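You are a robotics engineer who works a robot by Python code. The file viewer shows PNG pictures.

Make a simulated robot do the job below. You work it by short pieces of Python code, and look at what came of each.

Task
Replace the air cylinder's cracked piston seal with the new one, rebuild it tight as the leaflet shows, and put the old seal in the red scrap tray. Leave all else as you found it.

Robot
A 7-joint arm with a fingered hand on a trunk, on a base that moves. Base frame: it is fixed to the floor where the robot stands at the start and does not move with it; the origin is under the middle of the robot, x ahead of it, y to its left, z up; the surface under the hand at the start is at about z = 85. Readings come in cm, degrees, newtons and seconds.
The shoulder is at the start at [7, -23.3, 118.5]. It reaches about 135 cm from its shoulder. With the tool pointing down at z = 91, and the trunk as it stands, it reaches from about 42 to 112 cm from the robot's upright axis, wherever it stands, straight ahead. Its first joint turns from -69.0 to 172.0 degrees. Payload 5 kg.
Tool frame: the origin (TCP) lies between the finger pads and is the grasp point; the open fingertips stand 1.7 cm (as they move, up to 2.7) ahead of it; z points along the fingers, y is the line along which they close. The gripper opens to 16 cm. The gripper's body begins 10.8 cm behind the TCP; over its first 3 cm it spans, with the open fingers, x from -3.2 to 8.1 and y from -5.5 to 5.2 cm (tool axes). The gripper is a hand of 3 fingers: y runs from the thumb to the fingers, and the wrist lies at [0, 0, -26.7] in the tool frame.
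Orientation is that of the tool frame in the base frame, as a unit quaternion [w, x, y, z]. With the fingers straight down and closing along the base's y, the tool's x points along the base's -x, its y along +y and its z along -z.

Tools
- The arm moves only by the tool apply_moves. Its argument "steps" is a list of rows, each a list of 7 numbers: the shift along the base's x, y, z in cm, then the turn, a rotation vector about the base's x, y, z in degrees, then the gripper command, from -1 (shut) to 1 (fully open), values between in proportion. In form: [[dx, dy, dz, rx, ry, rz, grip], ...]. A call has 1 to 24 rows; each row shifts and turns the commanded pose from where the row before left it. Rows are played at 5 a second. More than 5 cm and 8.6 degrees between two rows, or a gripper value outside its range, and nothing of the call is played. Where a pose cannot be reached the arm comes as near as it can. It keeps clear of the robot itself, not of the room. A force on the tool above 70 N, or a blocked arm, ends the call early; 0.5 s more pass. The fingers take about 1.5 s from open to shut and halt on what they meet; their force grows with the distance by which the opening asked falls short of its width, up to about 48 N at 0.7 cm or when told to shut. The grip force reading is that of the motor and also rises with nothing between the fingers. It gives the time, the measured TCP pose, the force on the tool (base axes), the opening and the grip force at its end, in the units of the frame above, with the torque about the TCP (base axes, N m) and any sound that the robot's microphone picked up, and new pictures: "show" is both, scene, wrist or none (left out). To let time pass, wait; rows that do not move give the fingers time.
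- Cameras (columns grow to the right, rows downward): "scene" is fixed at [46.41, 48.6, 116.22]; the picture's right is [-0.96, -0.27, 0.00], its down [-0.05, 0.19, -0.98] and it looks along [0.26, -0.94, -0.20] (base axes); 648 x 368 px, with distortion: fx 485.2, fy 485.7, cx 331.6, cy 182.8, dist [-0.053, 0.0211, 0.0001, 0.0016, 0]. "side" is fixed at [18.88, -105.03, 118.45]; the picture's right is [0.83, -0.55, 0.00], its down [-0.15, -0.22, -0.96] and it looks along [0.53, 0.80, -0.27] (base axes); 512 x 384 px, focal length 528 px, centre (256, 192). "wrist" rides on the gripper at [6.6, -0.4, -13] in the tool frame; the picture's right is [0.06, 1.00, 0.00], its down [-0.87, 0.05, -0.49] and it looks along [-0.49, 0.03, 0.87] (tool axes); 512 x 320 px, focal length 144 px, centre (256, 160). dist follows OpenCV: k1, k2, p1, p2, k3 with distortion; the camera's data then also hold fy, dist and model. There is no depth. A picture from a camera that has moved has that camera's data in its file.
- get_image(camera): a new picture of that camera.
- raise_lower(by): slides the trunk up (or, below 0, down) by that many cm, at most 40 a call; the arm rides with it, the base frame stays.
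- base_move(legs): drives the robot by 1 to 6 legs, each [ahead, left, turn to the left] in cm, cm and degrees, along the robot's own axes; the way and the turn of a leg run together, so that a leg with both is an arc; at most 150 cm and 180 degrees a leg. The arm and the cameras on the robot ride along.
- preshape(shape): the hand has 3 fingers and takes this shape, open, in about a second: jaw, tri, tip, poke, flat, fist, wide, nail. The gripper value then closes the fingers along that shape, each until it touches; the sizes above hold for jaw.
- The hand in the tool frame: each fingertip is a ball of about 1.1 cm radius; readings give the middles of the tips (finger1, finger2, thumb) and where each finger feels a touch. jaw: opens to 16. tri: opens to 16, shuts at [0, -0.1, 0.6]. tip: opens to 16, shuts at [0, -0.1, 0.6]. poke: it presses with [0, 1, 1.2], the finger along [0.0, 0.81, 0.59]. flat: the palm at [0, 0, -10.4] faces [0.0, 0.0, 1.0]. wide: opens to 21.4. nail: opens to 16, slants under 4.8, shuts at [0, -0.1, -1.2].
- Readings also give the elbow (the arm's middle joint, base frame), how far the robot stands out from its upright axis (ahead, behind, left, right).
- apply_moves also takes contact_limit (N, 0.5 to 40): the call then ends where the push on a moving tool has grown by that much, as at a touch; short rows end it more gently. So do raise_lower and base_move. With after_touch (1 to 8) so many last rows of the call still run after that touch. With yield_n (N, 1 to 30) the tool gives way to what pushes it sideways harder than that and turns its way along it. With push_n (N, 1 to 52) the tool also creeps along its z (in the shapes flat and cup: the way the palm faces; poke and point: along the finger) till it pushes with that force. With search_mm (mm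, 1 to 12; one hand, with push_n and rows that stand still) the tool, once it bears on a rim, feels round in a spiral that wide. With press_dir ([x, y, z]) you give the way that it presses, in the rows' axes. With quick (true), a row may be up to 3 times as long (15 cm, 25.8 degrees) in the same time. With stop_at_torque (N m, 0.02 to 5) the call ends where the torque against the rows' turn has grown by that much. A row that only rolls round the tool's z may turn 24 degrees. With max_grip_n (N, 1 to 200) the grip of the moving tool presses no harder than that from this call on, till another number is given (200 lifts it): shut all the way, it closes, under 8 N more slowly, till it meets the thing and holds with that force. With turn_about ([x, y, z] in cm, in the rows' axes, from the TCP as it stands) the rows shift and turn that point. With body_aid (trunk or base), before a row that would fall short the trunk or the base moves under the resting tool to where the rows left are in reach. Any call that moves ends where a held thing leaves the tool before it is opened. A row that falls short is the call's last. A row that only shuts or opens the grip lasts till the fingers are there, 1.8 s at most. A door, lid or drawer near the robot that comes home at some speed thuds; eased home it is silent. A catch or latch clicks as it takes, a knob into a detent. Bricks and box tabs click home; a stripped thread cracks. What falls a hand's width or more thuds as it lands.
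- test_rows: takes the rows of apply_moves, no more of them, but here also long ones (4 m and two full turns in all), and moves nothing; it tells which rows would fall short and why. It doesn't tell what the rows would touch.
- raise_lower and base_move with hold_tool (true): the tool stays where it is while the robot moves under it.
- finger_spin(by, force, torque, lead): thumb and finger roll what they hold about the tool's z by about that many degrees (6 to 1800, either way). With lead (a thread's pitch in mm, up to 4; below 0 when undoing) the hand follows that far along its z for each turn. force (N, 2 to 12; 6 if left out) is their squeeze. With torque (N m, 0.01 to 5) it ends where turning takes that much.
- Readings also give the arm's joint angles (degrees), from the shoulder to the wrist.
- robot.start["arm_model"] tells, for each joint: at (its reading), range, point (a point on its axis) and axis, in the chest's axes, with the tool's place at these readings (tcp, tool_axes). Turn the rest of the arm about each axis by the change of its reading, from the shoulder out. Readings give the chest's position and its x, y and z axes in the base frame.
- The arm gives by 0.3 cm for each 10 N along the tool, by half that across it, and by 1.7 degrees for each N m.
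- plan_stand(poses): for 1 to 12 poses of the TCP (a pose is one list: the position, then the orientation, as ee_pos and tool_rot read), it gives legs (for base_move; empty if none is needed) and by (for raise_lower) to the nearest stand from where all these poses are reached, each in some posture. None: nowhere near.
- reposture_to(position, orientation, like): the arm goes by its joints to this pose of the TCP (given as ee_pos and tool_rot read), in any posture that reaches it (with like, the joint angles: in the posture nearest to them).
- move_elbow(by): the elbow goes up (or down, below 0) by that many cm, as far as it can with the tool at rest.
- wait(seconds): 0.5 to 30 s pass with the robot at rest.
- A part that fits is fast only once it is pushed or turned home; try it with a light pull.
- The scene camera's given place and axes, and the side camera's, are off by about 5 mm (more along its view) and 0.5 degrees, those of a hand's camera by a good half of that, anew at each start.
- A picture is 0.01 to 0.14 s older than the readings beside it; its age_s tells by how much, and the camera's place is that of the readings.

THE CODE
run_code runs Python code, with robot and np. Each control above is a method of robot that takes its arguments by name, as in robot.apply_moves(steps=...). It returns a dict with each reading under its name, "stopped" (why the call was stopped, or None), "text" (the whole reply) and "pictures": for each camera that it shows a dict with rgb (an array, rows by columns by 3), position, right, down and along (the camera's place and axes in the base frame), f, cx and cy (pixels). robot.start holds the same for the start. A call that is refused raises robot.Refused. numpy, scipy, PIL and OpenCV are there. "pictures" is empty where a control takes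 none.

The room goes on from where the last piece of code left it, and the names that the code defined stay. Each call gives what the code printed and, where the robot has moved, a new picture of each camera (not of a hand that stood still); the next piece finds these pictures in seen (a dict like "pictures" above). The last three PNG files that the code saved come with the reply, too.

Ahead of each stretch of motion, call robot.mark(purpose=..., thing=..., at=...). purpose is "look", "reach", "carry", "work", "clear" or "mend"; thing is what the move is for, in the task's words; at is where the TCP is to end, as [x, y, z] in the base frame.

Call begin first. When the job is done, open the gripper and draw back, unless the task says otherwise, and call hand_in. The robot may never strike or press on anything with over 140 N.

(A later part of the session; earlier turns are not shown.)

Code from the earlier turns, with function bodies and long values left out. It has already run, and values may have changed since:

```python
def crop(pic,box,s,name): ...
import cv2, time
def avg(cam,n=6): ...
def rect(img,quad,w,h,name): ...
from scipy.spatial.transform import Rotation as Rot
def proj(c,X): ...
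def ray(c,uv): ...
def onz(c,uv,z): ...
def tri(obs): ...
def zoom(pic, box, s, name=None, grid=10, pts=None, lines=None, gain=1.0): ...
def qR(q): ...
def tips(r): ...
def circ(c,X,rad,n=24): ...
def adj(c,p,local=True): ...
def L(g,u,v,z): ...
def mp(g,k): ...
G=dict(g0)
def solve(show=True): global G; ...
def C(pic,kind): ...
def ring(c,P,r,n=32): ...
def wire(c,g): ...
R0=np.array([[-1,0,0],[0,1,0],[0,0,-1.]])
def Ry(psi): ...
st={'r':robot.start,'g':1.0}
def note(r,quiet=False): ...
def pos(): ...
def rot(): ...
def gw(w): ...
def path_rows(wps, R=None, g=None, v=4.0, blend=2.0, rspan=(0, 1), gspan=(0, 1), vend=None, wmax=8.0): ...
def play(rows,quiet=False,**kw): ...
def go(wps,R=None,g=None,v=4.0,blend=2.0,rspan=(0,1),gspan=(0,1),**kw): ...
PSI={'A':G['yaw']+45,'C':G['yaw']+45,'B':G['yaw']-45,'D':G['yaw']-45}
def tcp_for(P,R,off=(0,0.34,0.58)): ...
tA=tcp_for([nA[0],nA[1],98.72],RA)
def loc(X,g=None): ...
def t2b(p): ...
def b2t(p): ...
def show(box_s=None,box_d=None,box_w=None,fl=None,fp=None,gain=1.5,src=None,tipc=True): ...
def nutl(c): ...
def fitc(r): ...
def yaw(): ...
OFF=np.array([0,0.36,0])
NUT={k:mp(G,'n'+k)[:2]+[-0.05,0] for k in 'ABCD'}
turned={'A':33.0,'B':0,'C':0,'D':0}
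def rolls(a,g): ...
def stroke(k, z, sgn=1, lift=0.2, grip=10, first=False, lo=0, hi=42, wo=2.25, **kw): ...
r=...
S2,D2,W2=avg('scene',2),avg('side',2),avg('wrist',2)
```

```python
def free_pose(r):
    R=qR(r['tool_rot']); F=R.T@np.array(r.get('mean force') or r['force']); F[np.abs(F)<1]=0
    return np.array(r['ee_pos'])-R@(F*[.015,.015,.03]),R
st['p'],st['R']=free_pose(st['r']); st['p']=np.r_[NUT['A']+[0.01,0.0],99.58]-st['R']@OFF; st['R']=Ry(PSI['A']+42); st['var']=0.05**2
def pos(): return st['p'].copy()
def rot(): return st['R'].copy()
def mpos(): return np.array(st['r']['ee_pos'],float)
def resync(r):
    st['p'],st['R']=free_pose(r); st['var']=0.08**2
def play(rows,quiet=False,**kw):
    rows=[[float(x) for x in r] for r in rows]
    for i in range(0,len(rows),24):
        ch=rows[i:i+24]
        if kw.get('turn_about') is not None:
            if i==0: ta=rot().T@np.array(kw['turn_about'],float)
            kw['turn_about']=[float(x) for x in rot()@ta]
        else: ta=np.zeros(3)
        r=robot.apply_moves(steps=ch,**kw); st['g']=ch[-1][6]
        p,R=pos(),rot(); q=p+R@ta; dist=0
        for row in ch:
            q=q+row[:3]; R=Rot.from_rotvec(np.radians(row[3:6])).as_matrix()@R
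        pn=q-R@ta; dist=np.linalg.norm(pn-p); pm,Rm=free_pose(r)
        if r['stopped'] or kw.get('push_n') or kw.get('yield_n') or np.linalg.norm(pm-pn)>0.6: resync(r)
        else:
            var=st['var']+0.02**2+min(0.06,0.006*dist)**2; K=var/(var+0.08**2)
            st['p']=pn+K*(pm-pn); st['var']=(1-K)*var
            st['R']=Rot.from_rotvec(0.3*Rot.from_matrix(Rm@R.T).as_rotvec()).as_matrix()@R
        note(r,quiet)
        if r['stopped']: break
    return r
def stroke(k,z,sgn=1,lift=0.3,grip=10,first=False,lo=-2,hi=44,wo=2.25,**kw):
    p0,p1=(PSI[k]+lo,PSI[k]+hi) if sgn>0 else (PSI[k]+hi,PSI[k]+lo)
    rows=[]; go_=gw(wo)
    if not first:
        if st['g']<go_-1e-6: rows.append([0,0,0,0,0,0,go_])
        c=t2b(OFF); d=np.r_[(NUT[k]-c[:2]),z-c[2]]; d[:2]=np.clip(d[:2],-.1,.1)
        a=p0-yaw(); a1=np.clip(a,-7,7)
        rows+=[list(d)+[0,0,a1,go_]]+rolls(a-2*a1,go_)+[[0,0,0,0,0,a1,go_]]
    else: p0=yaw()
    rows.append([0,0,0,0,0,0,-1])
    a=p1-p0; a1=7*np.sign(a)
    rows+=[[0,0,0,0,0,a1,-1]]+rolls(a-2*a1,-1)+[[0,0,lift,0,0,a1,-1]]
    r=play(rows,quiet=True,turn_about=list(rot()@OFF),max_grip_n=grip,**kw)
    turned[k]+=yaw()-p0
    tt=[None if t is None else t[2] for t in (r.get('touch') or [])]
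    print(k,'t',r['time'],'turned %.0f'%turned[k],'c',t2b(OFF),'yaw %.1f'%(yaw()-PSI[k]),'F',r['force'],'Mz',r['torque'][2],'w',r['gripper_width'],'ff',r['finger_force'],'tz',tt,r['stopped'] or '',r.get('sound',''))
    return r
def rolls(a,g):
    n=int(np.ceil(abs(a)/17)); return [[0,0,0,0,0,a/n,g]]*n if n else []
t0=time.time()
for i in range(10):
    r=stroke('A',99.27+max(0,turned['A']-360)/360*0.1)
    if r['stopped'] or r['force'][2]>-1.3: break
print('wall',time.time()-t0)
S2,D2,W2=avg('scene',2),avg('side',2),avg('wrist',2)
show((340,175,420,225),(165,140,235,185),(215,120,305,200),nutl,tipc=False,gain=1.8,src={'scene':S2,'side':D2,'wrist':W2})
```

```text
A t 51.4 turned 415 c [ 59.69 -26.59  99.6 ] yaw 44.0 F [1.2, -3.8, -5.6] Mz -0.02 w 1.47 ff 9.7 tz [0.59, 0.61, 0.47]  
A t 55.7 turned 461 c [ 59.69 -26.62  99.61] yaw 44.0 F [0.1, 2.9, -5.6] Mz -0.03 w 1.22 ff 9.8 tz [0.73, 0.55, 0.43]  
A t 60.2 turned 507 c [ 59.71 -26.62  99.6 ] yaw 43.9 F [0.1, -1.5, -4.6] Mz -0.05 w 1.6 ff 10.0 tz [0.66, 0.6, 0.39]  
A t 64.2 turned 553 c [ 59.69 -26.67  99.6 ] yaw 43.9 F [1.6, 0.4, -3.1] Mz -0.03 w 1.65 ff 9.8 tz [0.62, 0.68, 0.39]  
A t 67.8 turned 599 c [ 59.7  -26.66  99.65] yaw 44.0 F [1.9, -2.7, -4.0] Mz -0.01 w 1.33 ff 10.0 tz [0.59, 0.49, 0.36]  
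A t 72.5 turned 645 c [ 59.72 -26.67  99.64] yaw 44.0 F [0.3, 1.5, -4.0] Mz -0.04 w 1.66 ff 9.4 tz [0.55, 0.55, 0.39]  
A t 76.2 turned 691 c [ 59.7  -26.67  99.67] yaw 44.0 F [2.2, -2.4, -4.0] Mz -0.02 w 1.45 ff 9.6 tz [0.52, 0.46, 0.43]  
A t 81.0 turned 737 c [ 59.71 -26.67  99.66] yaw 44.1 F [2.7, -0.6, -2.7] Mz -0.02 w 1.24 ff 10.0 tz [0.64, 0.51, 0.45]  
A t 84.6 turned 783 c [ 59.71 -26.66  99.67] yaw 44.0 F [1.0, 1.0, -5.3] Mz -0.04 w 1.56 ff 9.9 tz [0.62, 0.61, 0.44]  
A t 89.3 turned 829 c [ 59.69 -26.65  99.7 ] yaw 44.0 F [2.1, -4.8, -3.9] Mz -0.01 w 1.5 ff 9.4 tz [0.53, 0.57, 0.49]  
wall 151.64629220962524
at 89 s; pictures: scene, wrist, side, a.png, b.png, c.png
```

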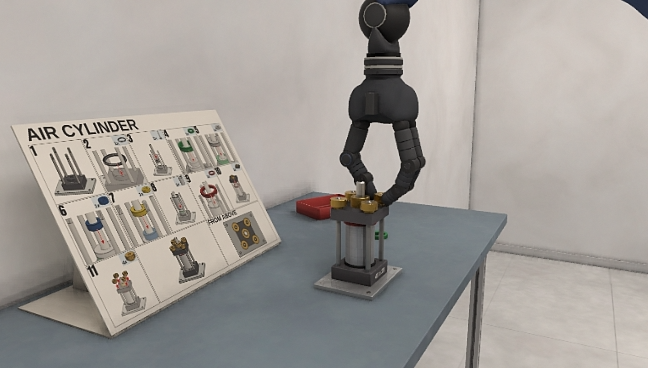

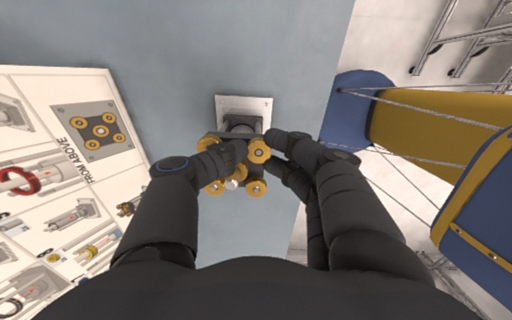

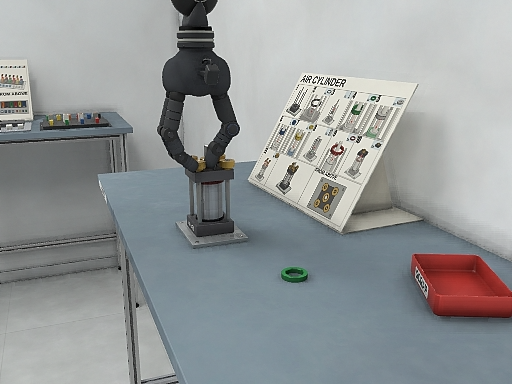

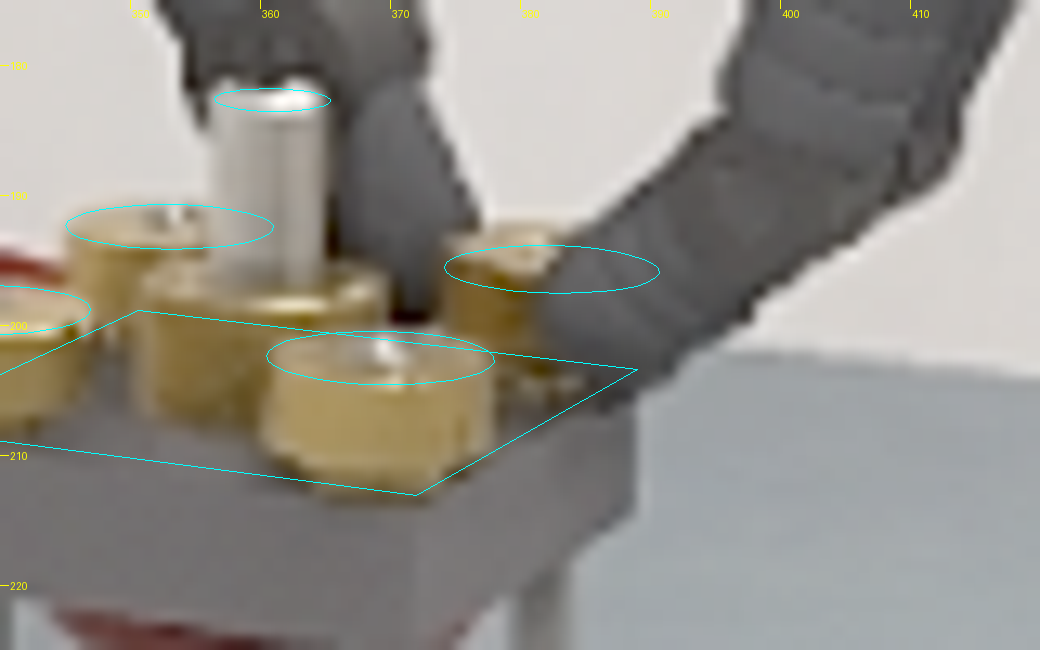

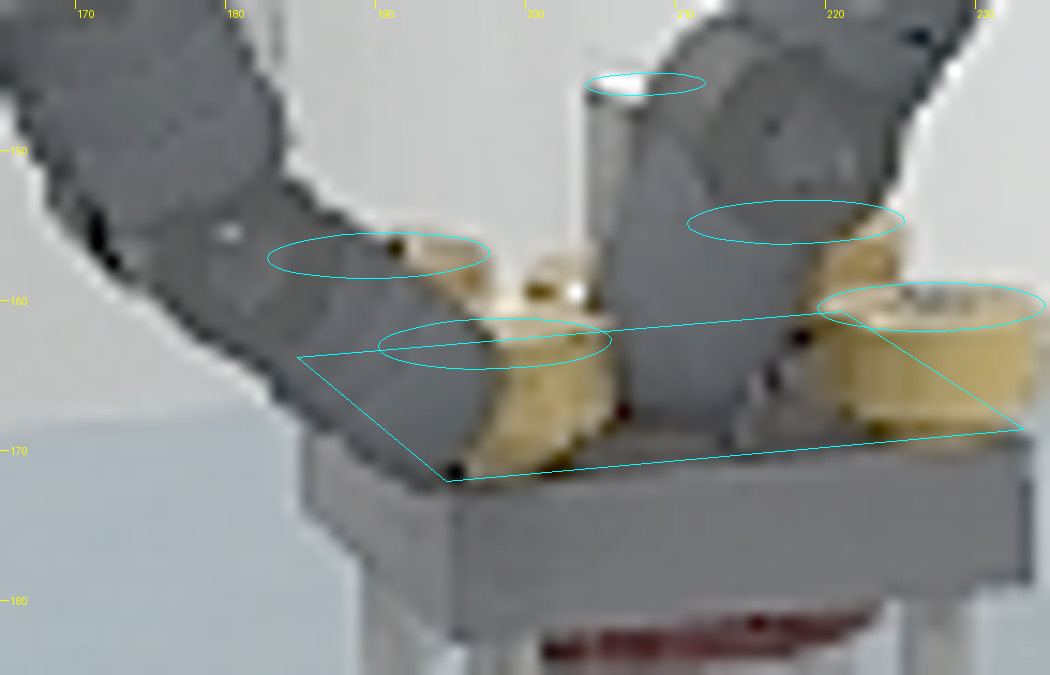

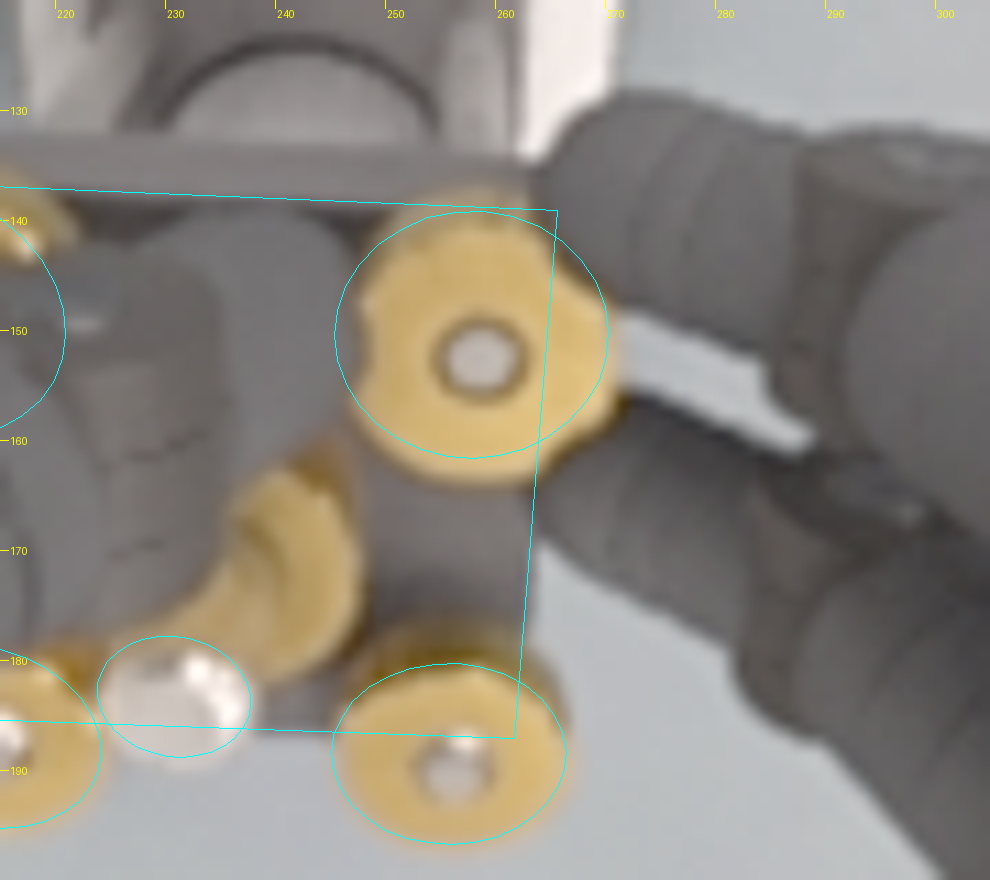

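```python
for i in range(12):
    r=stroke('A',99.27+max(0,turned['A']-450)/360*0.12)
    if r['stopped'] or r['force'][2]>-1.5: break
S2,D2,W2=avg('scene',2),avg('side',2),avg('wrist',2)
show((340,175,420,225),(165,140,235,185),(215,120,305,200),nutl,tipc=False,gain=1.8,src={'scene':S2,'side':D2,'wrist':W2})
```

```text
A t 93.8 turned 875 c [ 59.71 -26.66  99.72] yaw 43.9 F [0.7, 1.8, -6.4] Mz -0.06 w 1.51 ff 9.6 tz [0.59, 0.68, 0.42]  
A t 98.5 turned 921 c [ 59.71 -26.66  99.71] yaw 44.0 F [-0.8, -1.0, -2.3] Mz 0.0 w 1.49 ff 9.6 tz [0.56, 0.74, 0.48]  
A t 102.4 turned 967 c [ 59.68 -26.65  99.74] yaw 44.0 F [1.0, -2.2, -2.4] Mz -0.03 w 1.6 ff 9.7 tz [0.62, 0.59, 0.51]  
A t 106.3 turned 1013 c [ 59.72 -26.63  99.75] yaw 44.0 F [0.1, 1.5, -5.5] Mz -0.01 w 1.42 ff 9.4 tz [0.64, 0.57, 0.5]  
A t 110.6 turned 1059 c [ 59.7  -26.65  99.76] yaw 44.0 F [1.5, -2.8, -4.3] Mz -0.01 w 1.59 ff 9.4 tz [0.65, 0.6, 0.41]  
A t 114.7 turned 1105 c [ 59.71 -26.66  99.76] yaw 44.1 F [1.0, 1.9, -2.6] Mz -0.04 w 1.58 ff 10.3 tz [0.57, 0.57, 0.53]  
A t 118.4 turned 1151 c [ 59.68 -26.66  99.78] yaw 44.1 F [2.9, -2.9, -3.9] Mz -0.02 w 1.51 ff 9.9 tz [0.65, 0.61, 0.5]  
A t 123.3 turned 1197 c [ 59.7  -26.66  99.8 ] yaw 43.9 F [1.4, -1.0, -3.1] Mz 0.01 w 1.57 ff 10.5 tz [0.63, 0.54, 0.54]  
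A t 127.3 turned 1243 c [ 59.67 -26.67  99.82] yaw 43.9 F [2.7, -1.2, -1.1] Mz -0.01 w 1.53 ff 10.3 tz [0.58, 0.54, 0.45]
at 127 s; pictures: scene, wrist, side, a.png, b.png, c.png
```

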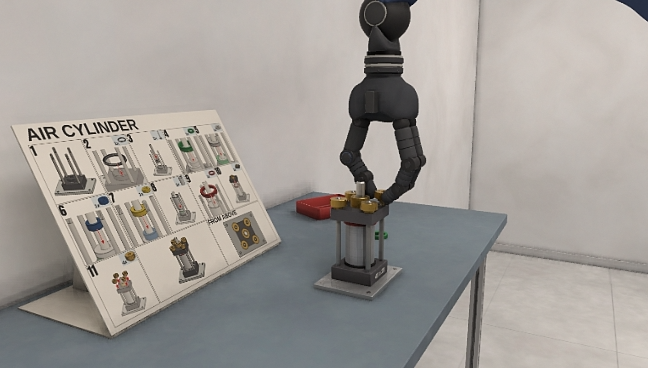

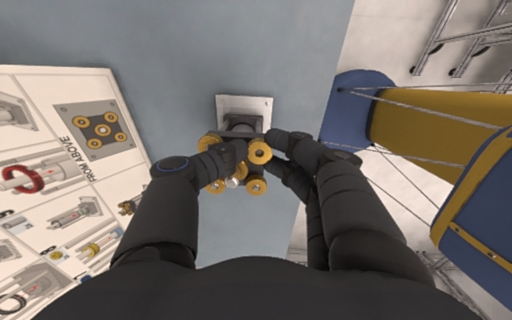

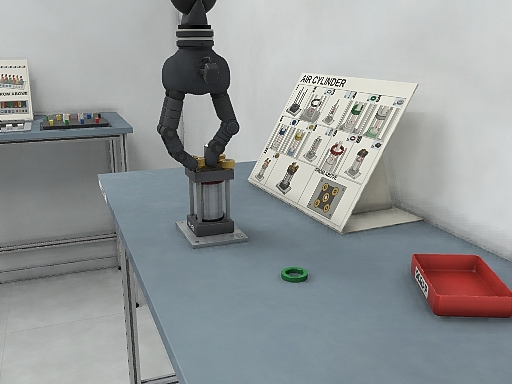

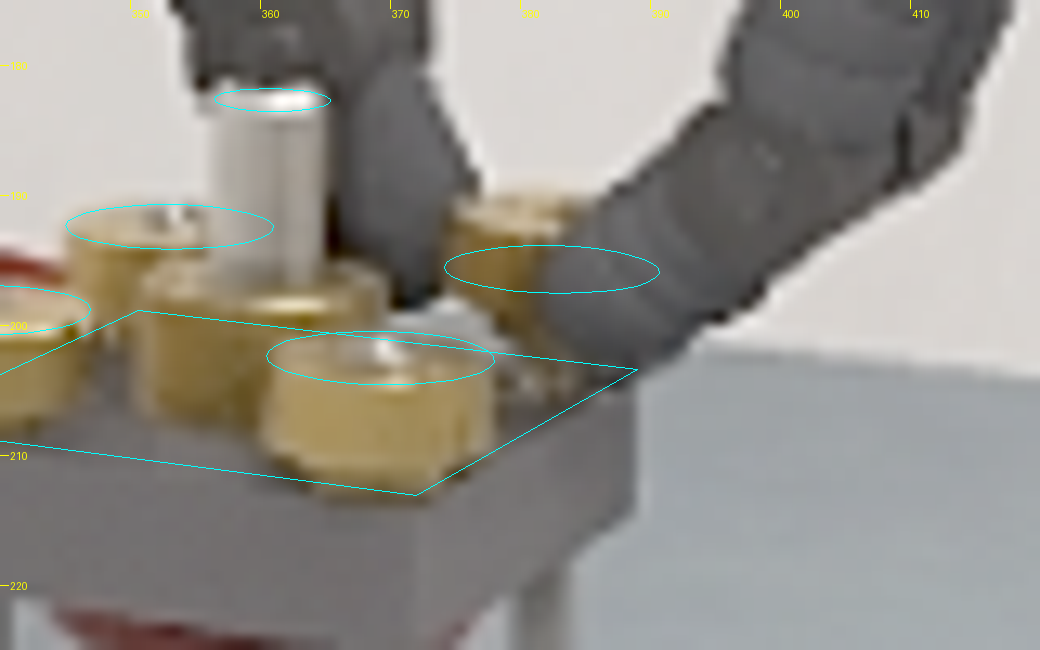

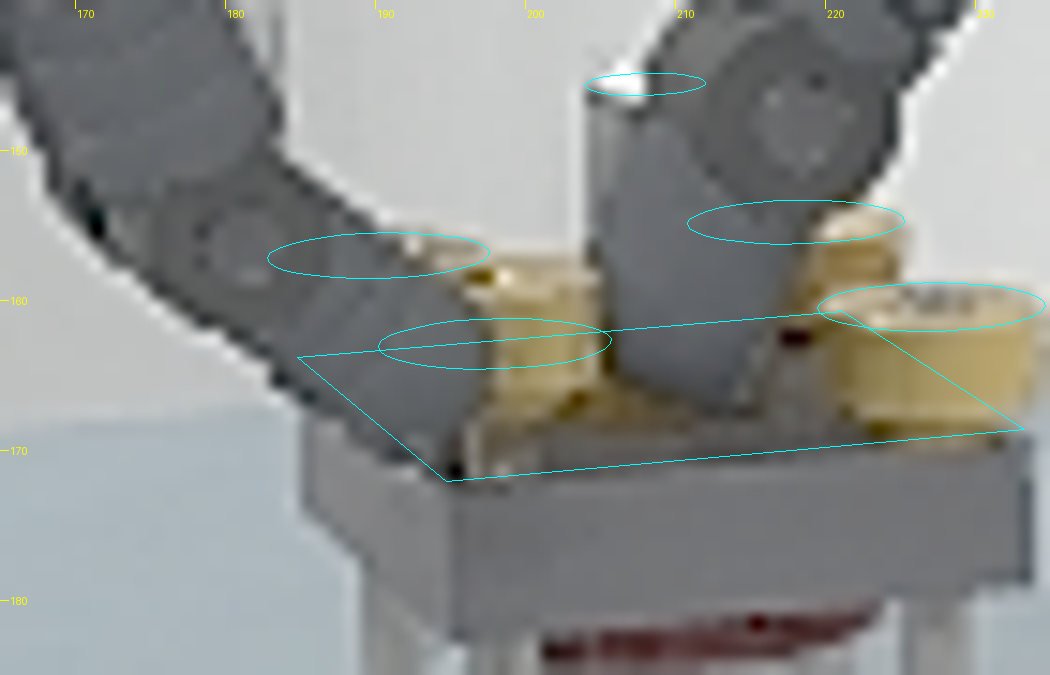

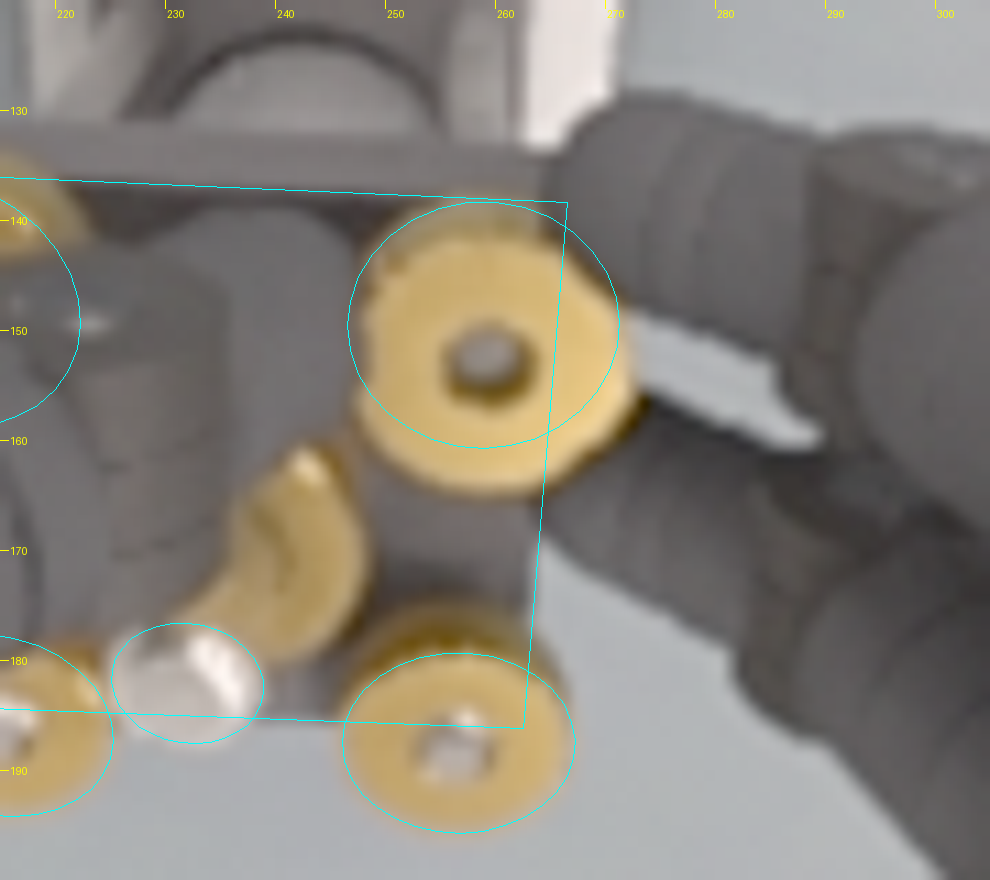

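```python
ZT=85.05
SPOT={'A':(-8,15),'C':(-8,21.5),'B':(-1.5,21.5),'D':(-1.5,15)}
print('grip z',pos())
sp=L(G,*SPOT['A'],0); RP=Ry(45)
tp=np.r_[sp[:2],0]-RP@OFF; tp[2]=ZT+1.85
robot.mark(purpose='carry',thing='first tie-rod nut',at=list(tp))
r=go([pos()+[0,0,1.5]],v=0.5,contact_limit=6,max_grip_n=10)
if not r['stopped']:
    p=pos()
    r=go([[p[0],p[1],104.2],[tp[0],tp[1],104.2],tp+[0,0,1.0]],RP,v=3.5,blend=6,rspan=(.1,.8))
    r=go([tp-[0,0,.4]],v=0.4,contact_limit=3)
    fitc(r) if r.get('touch') else None
```

```text
grip z [ 60.02 -26.76  99.82]
t 128.7 pos [59.96, -26.74, 101.24] ypr [76.5 -0.1 -0.1] F [0.9, -0.6, -1.0] M [-0.04, -0.04, 0.0] w 1.54 ff 9.8 STOP: None
    fingertips: [[1.45, 1.66, 0.62], [-1.46, 1.9, 0.56], [0.01, -1.84, 0.56]] | touch: [[0.96, 1.22, 0.6], [-0.97, 1.17, 0.65], [-0.21, -0.88, 0.46]] | joints allow a turn about the tool's z of: [170.0, -170.0]
t 131.4 pos [58.38, -8.61, 96.93] ypr [47.9 -0.3  0. ] F [0.4, -0.1, -0.7] M [0.01, 0.01, 0.0] w 1.54 ff 10.1 STOP: None
    fingertips: [[1.45, 1.66, 0.62], [-1.46, 1.9, 0.56], [0.01, -1.84, 0.56]] | touch: [[0.91, 1.2, 0.5], [-0.91, 1.29, 0.58], [-0.16, -0.89, 0.48]] | out of reach, approached as far as the arm can: row 9 (row 9: joint 1, 2, 5 at its end (1 is at the shoulder); short by 2.2 cm and 3.0 degrees) | joints allow a turn about the tool's z of: [120.0, -210.0]
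t 133.8 pos [58.42, -8.96, 93.11] ypr [47.9 -0.5  0.5] F [-0.4, -0.2, 0.2] M [0.01, 0.0, -0.02] w 1.54 ff 10.2 STOP: None
    fingertips: [[1.45, 1.66, 0.62], [-1.46, 1.9, 0.56], [0.01, -1.84, 0.56]] | touch: [[0.89, 1.2, 0.48], [-1.02, 1.31, 0.56], [-0.3, -0.84, 0.53]] | out of reach, approached as far as the arm can: row 11 (row 11: joint 1, 2 at its end (1 is at the shoulder); short by 0.5 cm and 0.0 degrees) | joints allow a turn about the tool's z of: [120.0, -210.0]
t 135.2 pos [58.45, -9.08, 92.01] ypr [47.9 -0.4  0.4] F [-0.3, 0.3, 0.3] M [0.01, 0.0, -0.02] w 1.54 ff 9.8 STOP: None
    fingertips: [[1.45, 1.66, 0.62], [-1.46, 1.9, 0.56], [0.01, -1.84, 0.56]] | touch: [[0.94, 1.23, 0.51], [-0.98, 1.25, 0.56], [-0.17, -0.88, 0.42]] | joints allow a turn about the tool's z of: [0.0, -210.0]
touch circle: tool [-0.03  0.39] r 1.28 base [58.17 -8.73 91.47]
at 135 s; pictures: scene, wrist, side
```

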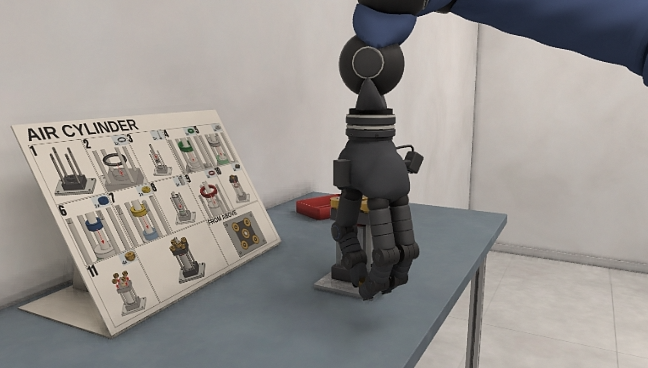

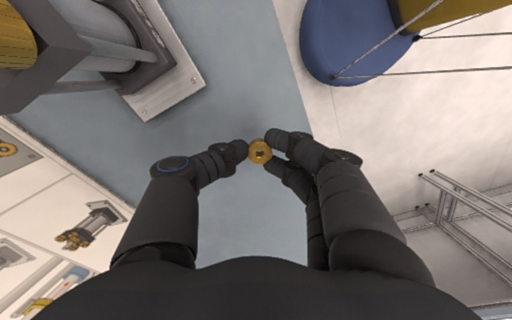

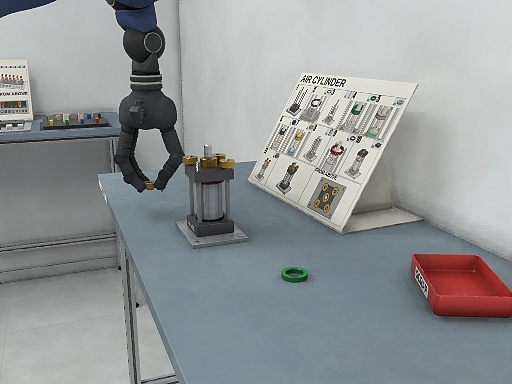

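```python
print(st['r']['text'])
resync(st['r'])
def test(rows): return robot.test_rows(steps=[[float(x) for x in r] for r in rows])
x=test([[0,0,-5.2,0,0,0,-1]]); print(x)
def quat(R): q=Rot.from_matrix(R).as_quat(); return [float(v) for v in (q[3],q[0],q[1],q[2])]
poses=[list(map(float,L(G,u,v,z)))+quat(Ry(ps)) for u,v,z,ps in [(-8,15,86.8,45),(-8,21.5,86.8,45),(0,0,99,0),(0,0,99,165),(0,0,116,78),(6,-23,86.8,0),(22,-39,90,0),(9,17,88,165),(-5,-15,87,0)]]
print(robot.plan_stand(poses=poses))
AM=robot.start['arm_model']
def fk(q,r=None,allp=False):
    r=r or st['r']; Rm=np.eye(3); t=np.zeros(3); pts=[]
    for i in range(7):
        a=np.array(AM['axis'][i]); p=np.array(AM['point'][i]); pts.append(Rm@p+t)
        Ri=Rot.from_rotvec(a/np.linalg.norm(a)*np.radians(q[i]-AM['at'][i])).as_matrix()
        t=Rm@(p-Ri@p)+t; Rm=Rm@Ri
    Cx=np.array(r['chest axes']).T; c=np.array(r['chest position'])
    P=c+Cx@(Rm@np.array(AM['tcp'])+t); Rt=Cx@Rm@np.array(AM['tool_axes']).T
    return (P,Rt,[c+Cx@p for p in pts]) if allp else (P,Rt)
print(fk(st['r']['joint angles'],allp=True))
```

```text
time: 135.2
ee_pos: [58.45, -9.08, 92.01]
tool_rot: [0.002, -0.406, 0.914, 0.005]
force: [-0.3, 0.3, 0.3]
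torque: [0.01, 0.0, -0.02]
gripper_width: 1.54
finger_force: 9.8
shape: tip
fingertips: [[1.45, 1.66, 0.62], [-1.46, 1.9, 0.56], [0.01, -1.84, 0.56]]
touch: [[0.94, 1.23, 0.51], [-0.98, 1.25, 0.56], [-0.17, -0.88, 0.42]]
joint angles: [-66.4, 147.0, 75.6, 127.9, -76.4, 14.5, 46.3]
elbow: [52.54, -50.92, 136.57]
joints allow a turn about the tool's z of: [0.0, -210.0]
trunk travel left (down, up): [-56.8, 37.2]
robot x, y, heading: [-0.01, 0.06, -0.2]
stands out: [64.8, 28.0, 28.0, 60.0]
chest position: [0.44, -0.47, 117.68]
chest axes: [[1.0, 0.0, -0.0043], [0.0, 1.0, 0.0033], [0.0043, -0.0033, 1.0]]
{'stopped': None, 'text': 'would fall short: row 1 (row 1: joint 1, 2 at its end (1 is at the shoulder); short by 3.5 cm and 1.0 degrees; another posture of the arm reaches the last pose; with body_aid the robot looks for a place from which the rows are in reach)\nfingertips at the last pose, as now bent (base frame): [[56.1, -8.9, 86.2], [58.0, -6.6, 86.2], [59.7, -10.2, 86.3]]', 'would fall short': 'row 1 (row 1: joint 1, 2 at its end (1 is at the shoulder); short by 3.5 cm and 1.0 degrees; another posture of the arm reaches the last pose; with body_aid the robot looks for a place from which the rows are in reach)', 'fingertips at the last pose, as now bent (base frame)': [[56.1, -8.9, 86.2], [58.0, -6.6, 86.2], [59.7, -10.2, 86.3]], 'pictures': {}}
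{'stopped': None, 'text': 'legs: []\nby: 0.0', 'legs': [], 'by': 0.0, 'pictures': {}}
(array([58.05, -8.7 , 92.31]), array([[-0.67, -0.74,  0.  ],
       [-0.74,  0.67,  0.01],
       [-0.01,  0.  , -1.  ]]), [array([  7.11, -14.47, 117.74]), array([  7.11, -23.27, 117.75]), array([ 20.07, -32.44, 123.39]), array([ 52.49, -50.77, 136.51]), array([ 55.61,  -9.14, 128.1 ]), array([ 57.98,  -8.9 , 118.99]), array([ 58.  ,  -8.86, 113.49])])
at 135 s; pictures: scene, wrist, side
```

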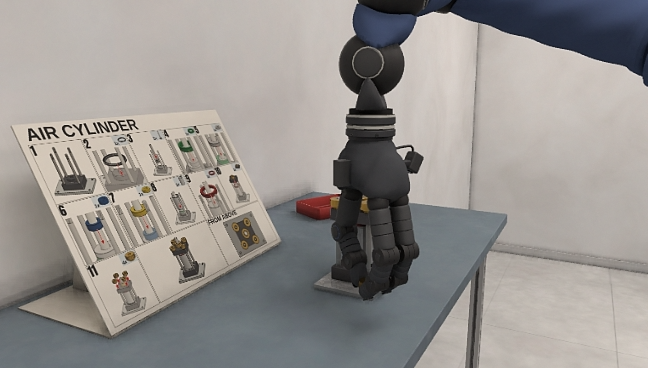

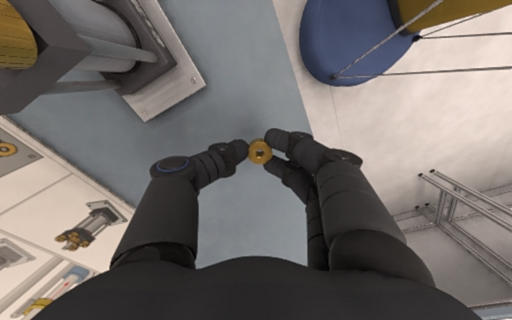

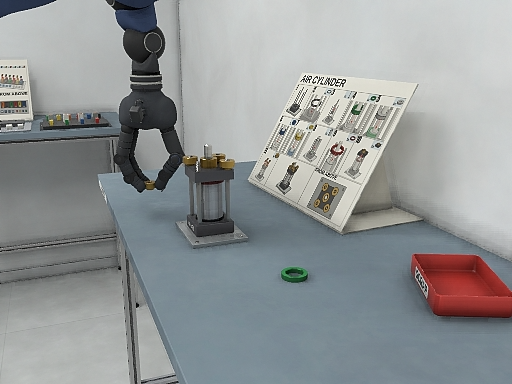

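```python
from scipy.optimize import minimize
RG=np.array(AM['range'])
def ikm(P,Rt,dz,q0):
    r=dict(st['r']); r['chest position']=list(np.array(st['r']['chest position'])+[0,0,dz])
    def eq(x):
        p,R=fk(x[:7],r); return np.r_[p-P,np.degrees(Rot.from_matrix(R@Rt.T).as_rotvec())*.5]
    cons=[{'type':'eq','fun':eq},{'type':'ineq','fun':lambda x:np.r_[x[:7]-RG[:,0]-x[7],RG[:,1]-x[:7]-x[7]]}]
    s=minimize(lambda x:-x[7],np.r_[q0,0],constraints=cons,method='SLSQP',options={'maxiter':60})
    return s.x[7],s.x[:7],np.abs(eq(s.x)).max()
q0=np.array([-33.3,138.2,43.8,127.7,-63.5,28.8,43.5])
PS=[(-8,15,86.8,45),(-8,21.5,86.8,45),(0,0,99,0),(0,0,99,165),(0,0,118,78),(6,-23,86.8,0),(22,-39,90,0),(9,17,88,165),(-5,-15,87,0)]
for dz in (0,-8,-15,-22):
    out=[]
    for u,v,z,ps in PS:
        q=q0.copy(); q[6]=76-ps; m,q,e=ikm(L(G,u,v,z),Ry(ps),dz,q); out.append(round(m,1))
    print(dz,out,q)
```

```text
0 [np.float64(-2.1), np.float64(-7.8), np.float64(11.4), np.float64(11.4), np.float64(6.1), np.float64(22.7), np.float64(20.0), np.float64(-4.5), np.float64(12.2)] [-47.62 118.65  43.89 131.81 -71.81   9.12  64.04]
-8 [np.float64(-0.3), np.float64(-6.7), np.float64(9.7), np.float64(9.7), np.float64(2.3), np.float64(20.1), np.float64(16.9), np.float64(-3.5), np.float64(12.2)] [-34.7  121.68  38.59 131.83 -71.83  18.37  64.05]
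-15 [np.float64(0.1), np.float64(-6.7), np.float64(7.6), np.float64(7.6), np.float64(-2.3), np.float64(17.5), np.float64(13.6), np.float64(-4.0), np.float64(13.5)] [-24.13 125.87  33.45 130.49 -70.49  26.69  62.98]
-22 [np.float64(-0.2), np.float64(-6.8), np.float64(4.8), np.float64(4.8), np.float64(-8.4), np.float64(14.6), np.float64(9.9), np.float64(-5.4), np.float64(15.7)] [-15.02 131.34  28.4  127.97 -68.34  35.04  60.93]
at 135 s; pictures: none, as the robot has not moved
```

```python
def go(wps,R=None,g=None,v=4.0,blend=2.0,rspan=(0,1),gspan=(0,1),check=True,**kw):
    rows=path_rows(wps,R,g,v,blend,rspan,gspan)
    if check and len(rows)<=24 and np.abs(np.array(rows)[:,:6]).sum()>6:
        x=test(rows)
        if 'would fall short' in x: raise Exception(x['text'])
    r=play(rows,**kw)
    if 'out of reach' in r['text']: resync(r); raise Exception('short')
    return r
SPOT={'A':(-8.5,-14),'C':(-8.5,-20.5),'B':(-8.5,-27),'D':(-8.5,-33.5)}
for k in 'ACBD':
    q=q0.copy(); m,q,e=ikm(L(G,*SPOT[k],86.8),Ry(77.7),0,q); print(k,m,q)
sp=L(G,*SPOT['A'],0); RP=Ry(77.7)
tp=np.r_[sp[:2],0]-RP@OFF; tp[2]=ZT+1.85
robot.mark(purpose='mend',thing='first tie-rod nut',at=list(tp))
p=pos()
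r=go([[p[0]-1,p[1]-2,104.5],[tp[0],tp[1],104.5],tp+[0,0,1.0]],RP,v=3.8,blend=7,rspan=(.2,.8))
robot.mark(purpose='carry',thing='first tie-rod nut',at=list(tp))
r=go([tp-[0,0,.4]],v=0.4,contact_limit=3)
print(st['r']['joint angles'],pos())
```

```text
A 7.570962145740233 [-53.4  115.92  52.63 136.43 -76.43   7.72  -9.5 ]
C 8.788367958941807 [-39.67 111.04  36.97 135.21 -75.21   7.97 -18.29]
B 11.104665278588088 [-21.17 109.17  15.65 132.9  -72.9    8.56 -27.38]
D 14.393729056141137 [ -4.58 110.38  -4.72 129.61 -69.61   9.65 -36.36]
t 138.9 pos [51.93, -36.47, 87.87] ypr [77.7 -0.1 -0.1] F [0.6, 0.7, -0.8] M [0.01, 0.02, -0.04] w 1.38 ff 10.3 STOP: None
    fingertips: [[1.45, 1.66, 0.62], [-1.45, 1.96, 0.66], [0.01, -1.84, 0.56]] | touch: [[0.92, 1.16, 0.66], [-1.01, 1.26, 0.68], [-0.06, -0.89, 0.52]] | joints allow a turn about the tool's z of: [180.0, -160.0]
t 140.6 pos [51.92, -36.49, 86.95] ypr [77.7 -0.1  0.1] F [-0.4, 0.5, -0.8] M [-0.01, 0.0, 0.02] w 1.37 ff 9.7 STOP: stopped in row 6: the force on the tool changed by as much as was asked; the commanded pose now lies on the row's line, as far along as the tool got
    fingertips: [[1.45, 1.66, 0.62], [-1.45, 1.96, 0.66], [0.01, -1.84, 0.56]] | touch: [[0.86, 1.3, 0.58], [-0.92, 1.24, 0.7], [-0.14, -0.86, 0.45]] | joints allow a turn about the tool's z of: [180.0, -160.0] | stopped in row 6: the force on the tool changed by as much as was asked; the commanded pose now lies on the row's line, as far along as the tool got
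[-39.0, 124.4, 32.5, 136.8, -63.1, 9.2, -7.8] [ 51.92 -36.49  86.95]
at 141 s; pictures: scene, wrist, side
```

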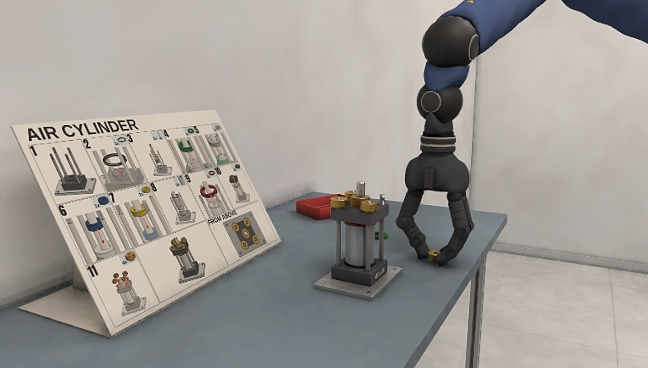

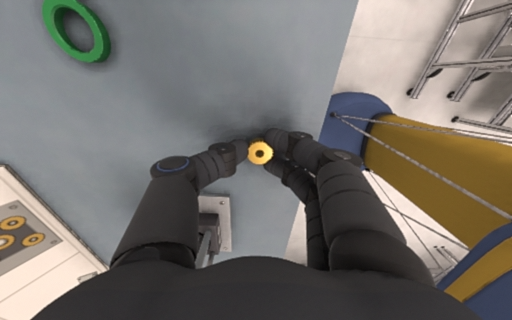

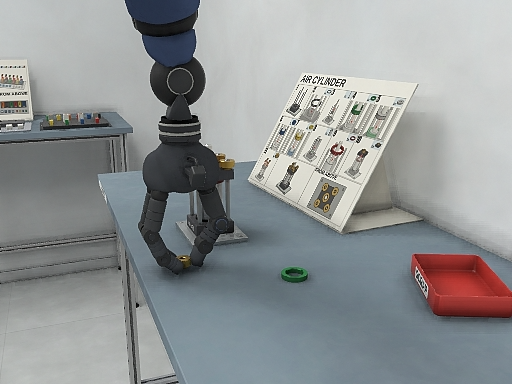

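```python
PLACED={'A':t2b(OFF)}
PSI={'A':G['yaw']+45,'C':G['yaw']+45,'B':G['yaw']+135,'D':G['yaw']+135}
RANGE={'A':(-2,43),'D':(-2,43),'C':(-43,2),'B':(-43,2)}
def nut_tcp(k,R,z): return np.r_[NUT[k],z]-R@OFF
def release(w=3.0,thing=''):
    robot.mark(purpose='clear',thing=thing,at=list(pos()+[0,0,3]))
    return play([[0,0,0,0,0,0,gw(w)]],quiet=True)
def to_nut(k,thing):
    Rk=Ry(PSI[k]+np.mean(RANGE[k])); t=nut_tcp(k,Rk,99.33); p=pos()
    robot.mark(purpose='reach',thing=thing,at=list(t))
    return go([[p[0],p[1],104.5],[t[0],t[1],104.5],t+[0,0,2.0]],Rk,gw(2.8),v=3.8,blend=5,rspan=(.15,.9))
release(3.0,'first tie-rod nut')
r=to_nut('C','second tie-rod nut')
W2=robot.get_image(camera='wrist')['pictures']['wrist']
zoom(W2,(205,100,310,205),9,'c.png',lines=nutl(C(W2,'w')),gain=1.5)
```

```text
t 144.7 pos [65.91, -22.92, 101.29] ypr [12.1 -0.1 -0.5] F [0.1, -0.1, -0.9] M [0.02, -0.01, 0.03] w 2.91 ff 0.1 STOP: None
    fingertips: [[1.49, 2.53, 0.69], [-1.48, 2.53, 0.56], [0.04, -2.58, 0.5]] | joints allow a turn about the tool's z of: [110.0, -230.0]
at 145 s; pictures: scene, wrist, side, c.png
```

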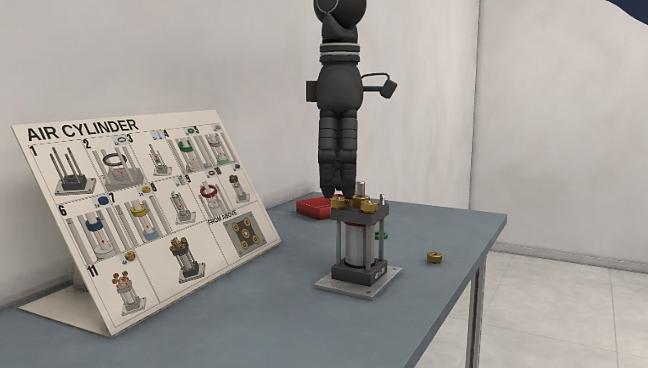

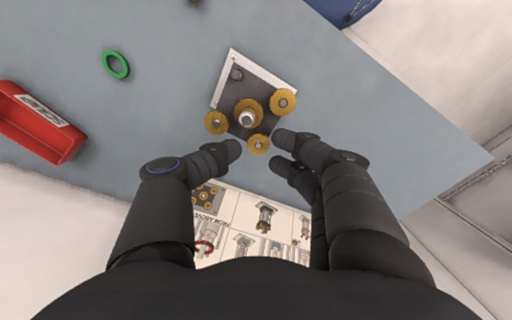

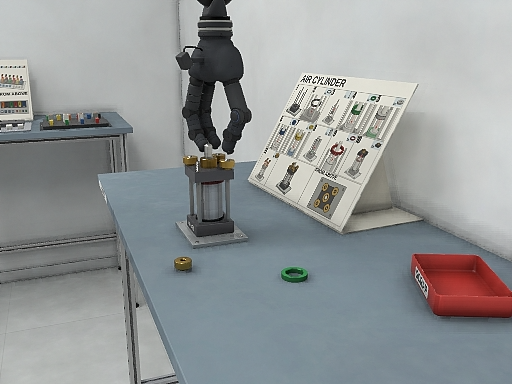

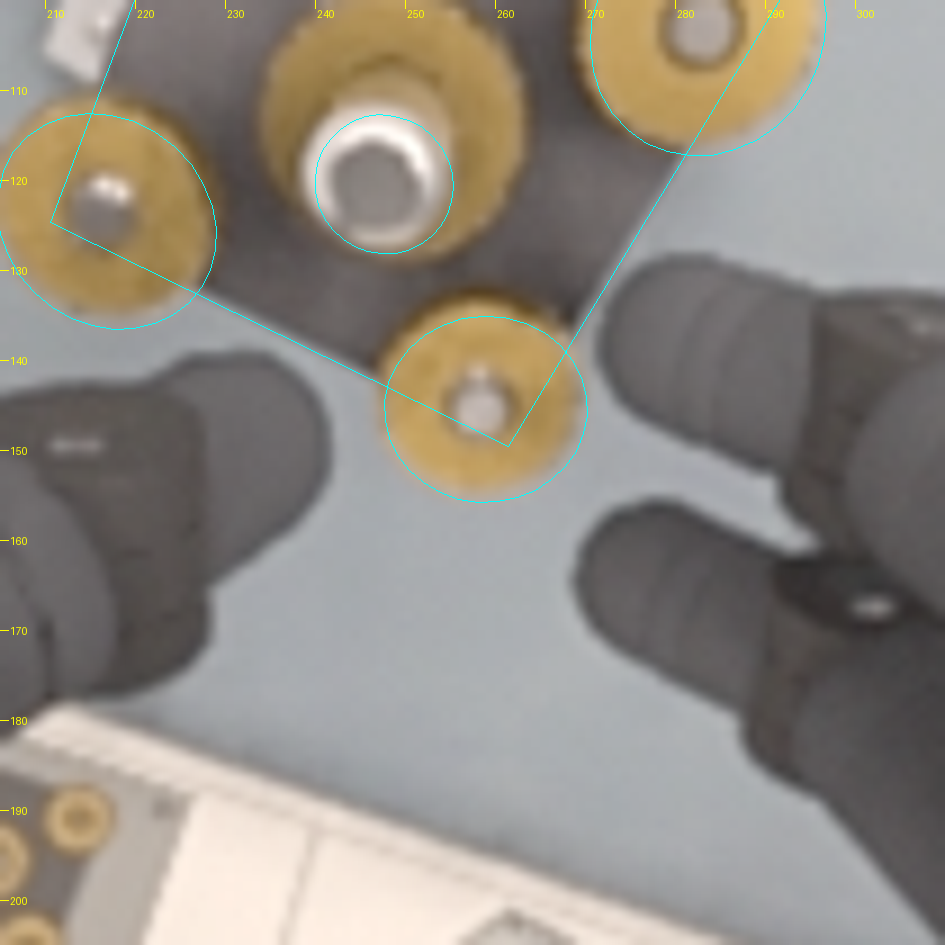

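```python
def undo(k,thing):
    lo,hi=RANGE[k]
    r=go([nut_tcp(k,rot(),99.3)],v=0.6,contact_limit=4)
    if r['stopped']: return r
    robot.mark(purpose='work',thing=thing,at=list(nut_tcp(k,rot(),99.8)))
    r=stroke(k,99.3,first=True,lift=0,lo=lo,hi=hi,grip=15); fitc(r)
    cs=[]
    for i in range(36):
        pull=turned[k]>1110
        r=stroke(k,99.3+max(0,turned[k]-450)/360*0.12,lift=0.35 if pull else 0,lo=lo,hi=hi)
        if r['stopped'] or np.abs(r['force'][:2]).max()>12 or abs(r['torque'][2])>0.15: print('CHECK'); break
        if pull and r['force'][2]>-1.7: print('FREE?'); break
    return r
r=undo('C','second tie-rod nut')
show((320,170,400,225),(185,135,255,180),(215,110,305,190),nutl,tipc=False,gain=1.8,src={c:robot.get_image(camera=c)['pictures'][c] for c in ('scene','side','wrist')})
```

```text
t 146.4 pos [66.09, -23.17, 99.4] ypr [12.2 -0.1 -0.1] F [0.2, 0.0, 0.6] M [0.03, -0.04, -0.02] w 2.91 ff 0.1 STOP: None
    fingertips: [[1.49, 2.53, 0.69], [-1.48, 2.53, 0.56], [0.04, -2.58, 0.5]] | touch: [[1.99, 2.32, 1.95], -, -] | joints allow a turn about the tool's z of: [110.0, -230.0]
C t 148.5 turned 22 c [ 65.91 -22.7   99.32] yaw 1.9 F [1.2, -1.7, 0.3] Mz -0.04 w 1.38 ff 14.6 tz [0.51, 0.45, 0.31]  
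touch circle: tool [0.32 0.62] r 1.5 base [ 65.5  -22.66  98.9 ]
C t 152.2 turned 67 c [ 65.88 -22.69  99.29] yaw 2.0 F [0.4, 1.8, 0.2] Mz -0.05 w 1.59 ff 9.5 tz [0.58, 0.51, 0.38]  
C t 155.7 turned 112 c [ 65.9  -22.65  99.27] yaw 2.0 F [-2.3, -0.8, 2.4] Mz -0.03 w 1.83 ff 10.0 tz [0.74, 0.61, 0.4]  
C t 158.6 turned 157 c [ 65.94 -22.64  99.32] yaw 2.0 F [1.2, 4.0, 1.8] Mz -0.06 w 1.73 ff 10.3 tz [0.9, 0.49, 0.36]  
C t 162.1 turned 202 c [ 65.95 -22.68  99.3 ] yaw 2.0 F [-0.9, 2.1, 0.9] Mz -0.02 w 1.72 ff 7.2 tz [0.6, 0.53, 0.26]  
C t 165.4 turned 248 c [ 65.95 -22.67  99.27] yaw 2.1 F [3.4, 3.9, 2.2] Mz -0.04 w 1.68 ff 10.1 tz [0.57, 0.39, 0.45]  
C t 169.5 turned 293 c [ 65.94 -22.7   99.3 ] yaw 2.0 F [0.1, 2.4, 0.2] Mz -0.03 w 1.79 ff 10.1 tz [0.83, 0.54, 0.33]  
C t 172.7 turned 338 c [ 65.93 -22.67  99.32] yaw 2.0 F [-0.9, -1.2, 0.7] Mz -0.02 w 1.66 ff 9.7 tz [0.64, 0.63, 0.41]  
C t 175.9 turned 383 c [ 65.92 -22.69  99.27] yaw 2.0 F [-1.7, -1.8, -0.9] Mz -0.05 w 1.67 ff 10.2 tz [0.6, 0.61, 0.41]  
C t 179.2 turned 428 c [ 65.91 -22.66  99.29] yaw 2.1 F [-1.4, -3.1, 2.5] Mz -0.06 w 1.66 ff 9.9 tz [0.56, 0.45, 0.38]  
C t 182.9 turned 473 c [ 65.92 -22.61  99.32] yaw 2.0 F [-0.5, -4.4, 0.1] Mz 0.0 w 1.47 ff 9.5 tz [0.68, 0.63, 0.47]  
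C t 187.1 turned 518 c [ 65.92 -22.69  99.3 ] yaw 2.0 F [2.2, -1.8, 1.0] Mz -0.03 w 1.49 ff 10.3 tz [0.63, 0.62, 0.51]  
C t 190.9 turned 563 c [ 65.93 -22.65  99.33] yaw 2.0 F [-2.0, -1.8, 1.3] Mz 0.0 w 1.63 ff 9.5 tz [0.59, 0.6, 0.4]  
C t 194.6 turned 608 c [ 65.91 -22.66  99.35] yaw 2.0 F [1.8, 0.8, -0.6] Mz -0.05 w 1.54 ff 10.0 tz [0.59, 0.56, 0.53]  
C t 198.2 turned 653 c [ 65.92 -22.66  99.36] yaw 2.0 F [-1.9, -2.0, 0.5] Mz -0.04 w 1.5 ff 10.1 tz [0.58, 0.64, 0.54]  
C t 201.8 turned 697 c [ 65.92 -22.66  99.37] yaw 1.9 F [-0.5, 0.9, -0.6] Mz -0.02 w 1.64 ff 9.9 tz [0.53, 0.62, 0.43]  
C t 205.4 turned 743 c [ 65.91 -22.67  99.36] yaw 2.0 F [-1.5, -1.9, 0.1] Mz -0.02 w 1.65 ff 10.0 tz [0.61, 0.55, 0.4]  
C t 208.7 turned 787 c [ 65.92 -22.66  99.37] yaw 2.0 F [0.1, 1.5, 0.5] Mz -0.05 w 1.59 ff 9.8 tz [0.61, 0.65, 0.34]  
C t 212.5 turned 832 c [ 65.95 -22.7   99.4 ] yaw 2.0 F [0.5, -0.3, -0.4] Mz -0.03 w 1.61 ff 9.3 tz [0.6, 0.65, 0.35]  
C t 216.2 turned 877 c [ 65.95 -22.69  99.42] yaw 2.0 F [-1.1, -1.8, -0.2] Mz 0.01 w 1.55 ff 10.2 tz [0.61, 0.58, 0.54]  
C t 220.1 turned 922 c [ 65.92 -22.68  99.42] yaw 2.0 F [-0.5, -2.7, -1.0] Mz -0.05 w 1.49 ff 9.9 tz [0.67, 0.54, 0.44]  
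C t 223.8 turned 968 c [ 65.89 -22.68  99.46] yaw 2.1 F [-1.5, -3.9, 0.0] Mz -0.04 w 1.46 ff 10.0 tz [0.57, 0.55, 0.46]  
C t 228.6 turned 1013 c [ 65.92 -22.63  99.49] yaw 2.0 F [-0.5, -2.3, -0.3] Mz 0.02 w 1.46 ff 10.0 tz [0.6, 0.65, 0.48]  
C t 232.3 turned 1057 c [ 65.92 -22.63  99.51] yaw 2.0 F [-3.1, -2.6, -0.4] Mz -0.02 w 1.5 ff 7.6 tz [0.6, 0.58, 0.46]  
C t 236.0 turned 1102 c [ 65.89 -22.69  99.54] yaw 1.9 F [-1.6, 0.8, 0.2] Mz -0.04 w 1.47 ff 7.1 tz [0.63, 0.66, 0.43]  
C t 239.8 turned 1147 c [ 65.91 -22.69  99.52] yaw 2.0 F [-0.4, 0.5, 2.0] Mz -0.06 w 1.56 ff 10.0 tz [0.57, 0.67, 0.43]  
C t 243.5 turned 1192 c [ 65.87 -22.66  99.85] yaw 2.1 F [1.3, -2.8, -5.8] Mz -0.04 w 1.47 ff 9.7 tz [0.71, 0.54, 0.5]  
C t 248.2 turned 1238 c [ 65.94 -22.66  99.9 ] yaw 2.1 F [-1.6, -1.0, -3.5] Mz -0.02 w 1.48 ff 10.2 tz [0.63, 0.68, 0.5]  
C t 252.5 turned 1283 c [ 65.94 -22.66  99.91] yaw 2.1 F [-1.6, -2.5, -5.6] Mz 0.0 w 1.55 ff 10.0 tz [0.59, 0.61, 0.43]  
C t 256.8 turned 1328 c [ 65.91 -22.64  99.93] yaw 2.0 F [-2.1, -3.0, -1.0] Mz 0.03 w 1.53 ff 10.1 tz [0.64, 0.6, 0.56]  
FREE?
at 257 s; pictures: scene, wrist, side, a.png, b.png, c.png
```

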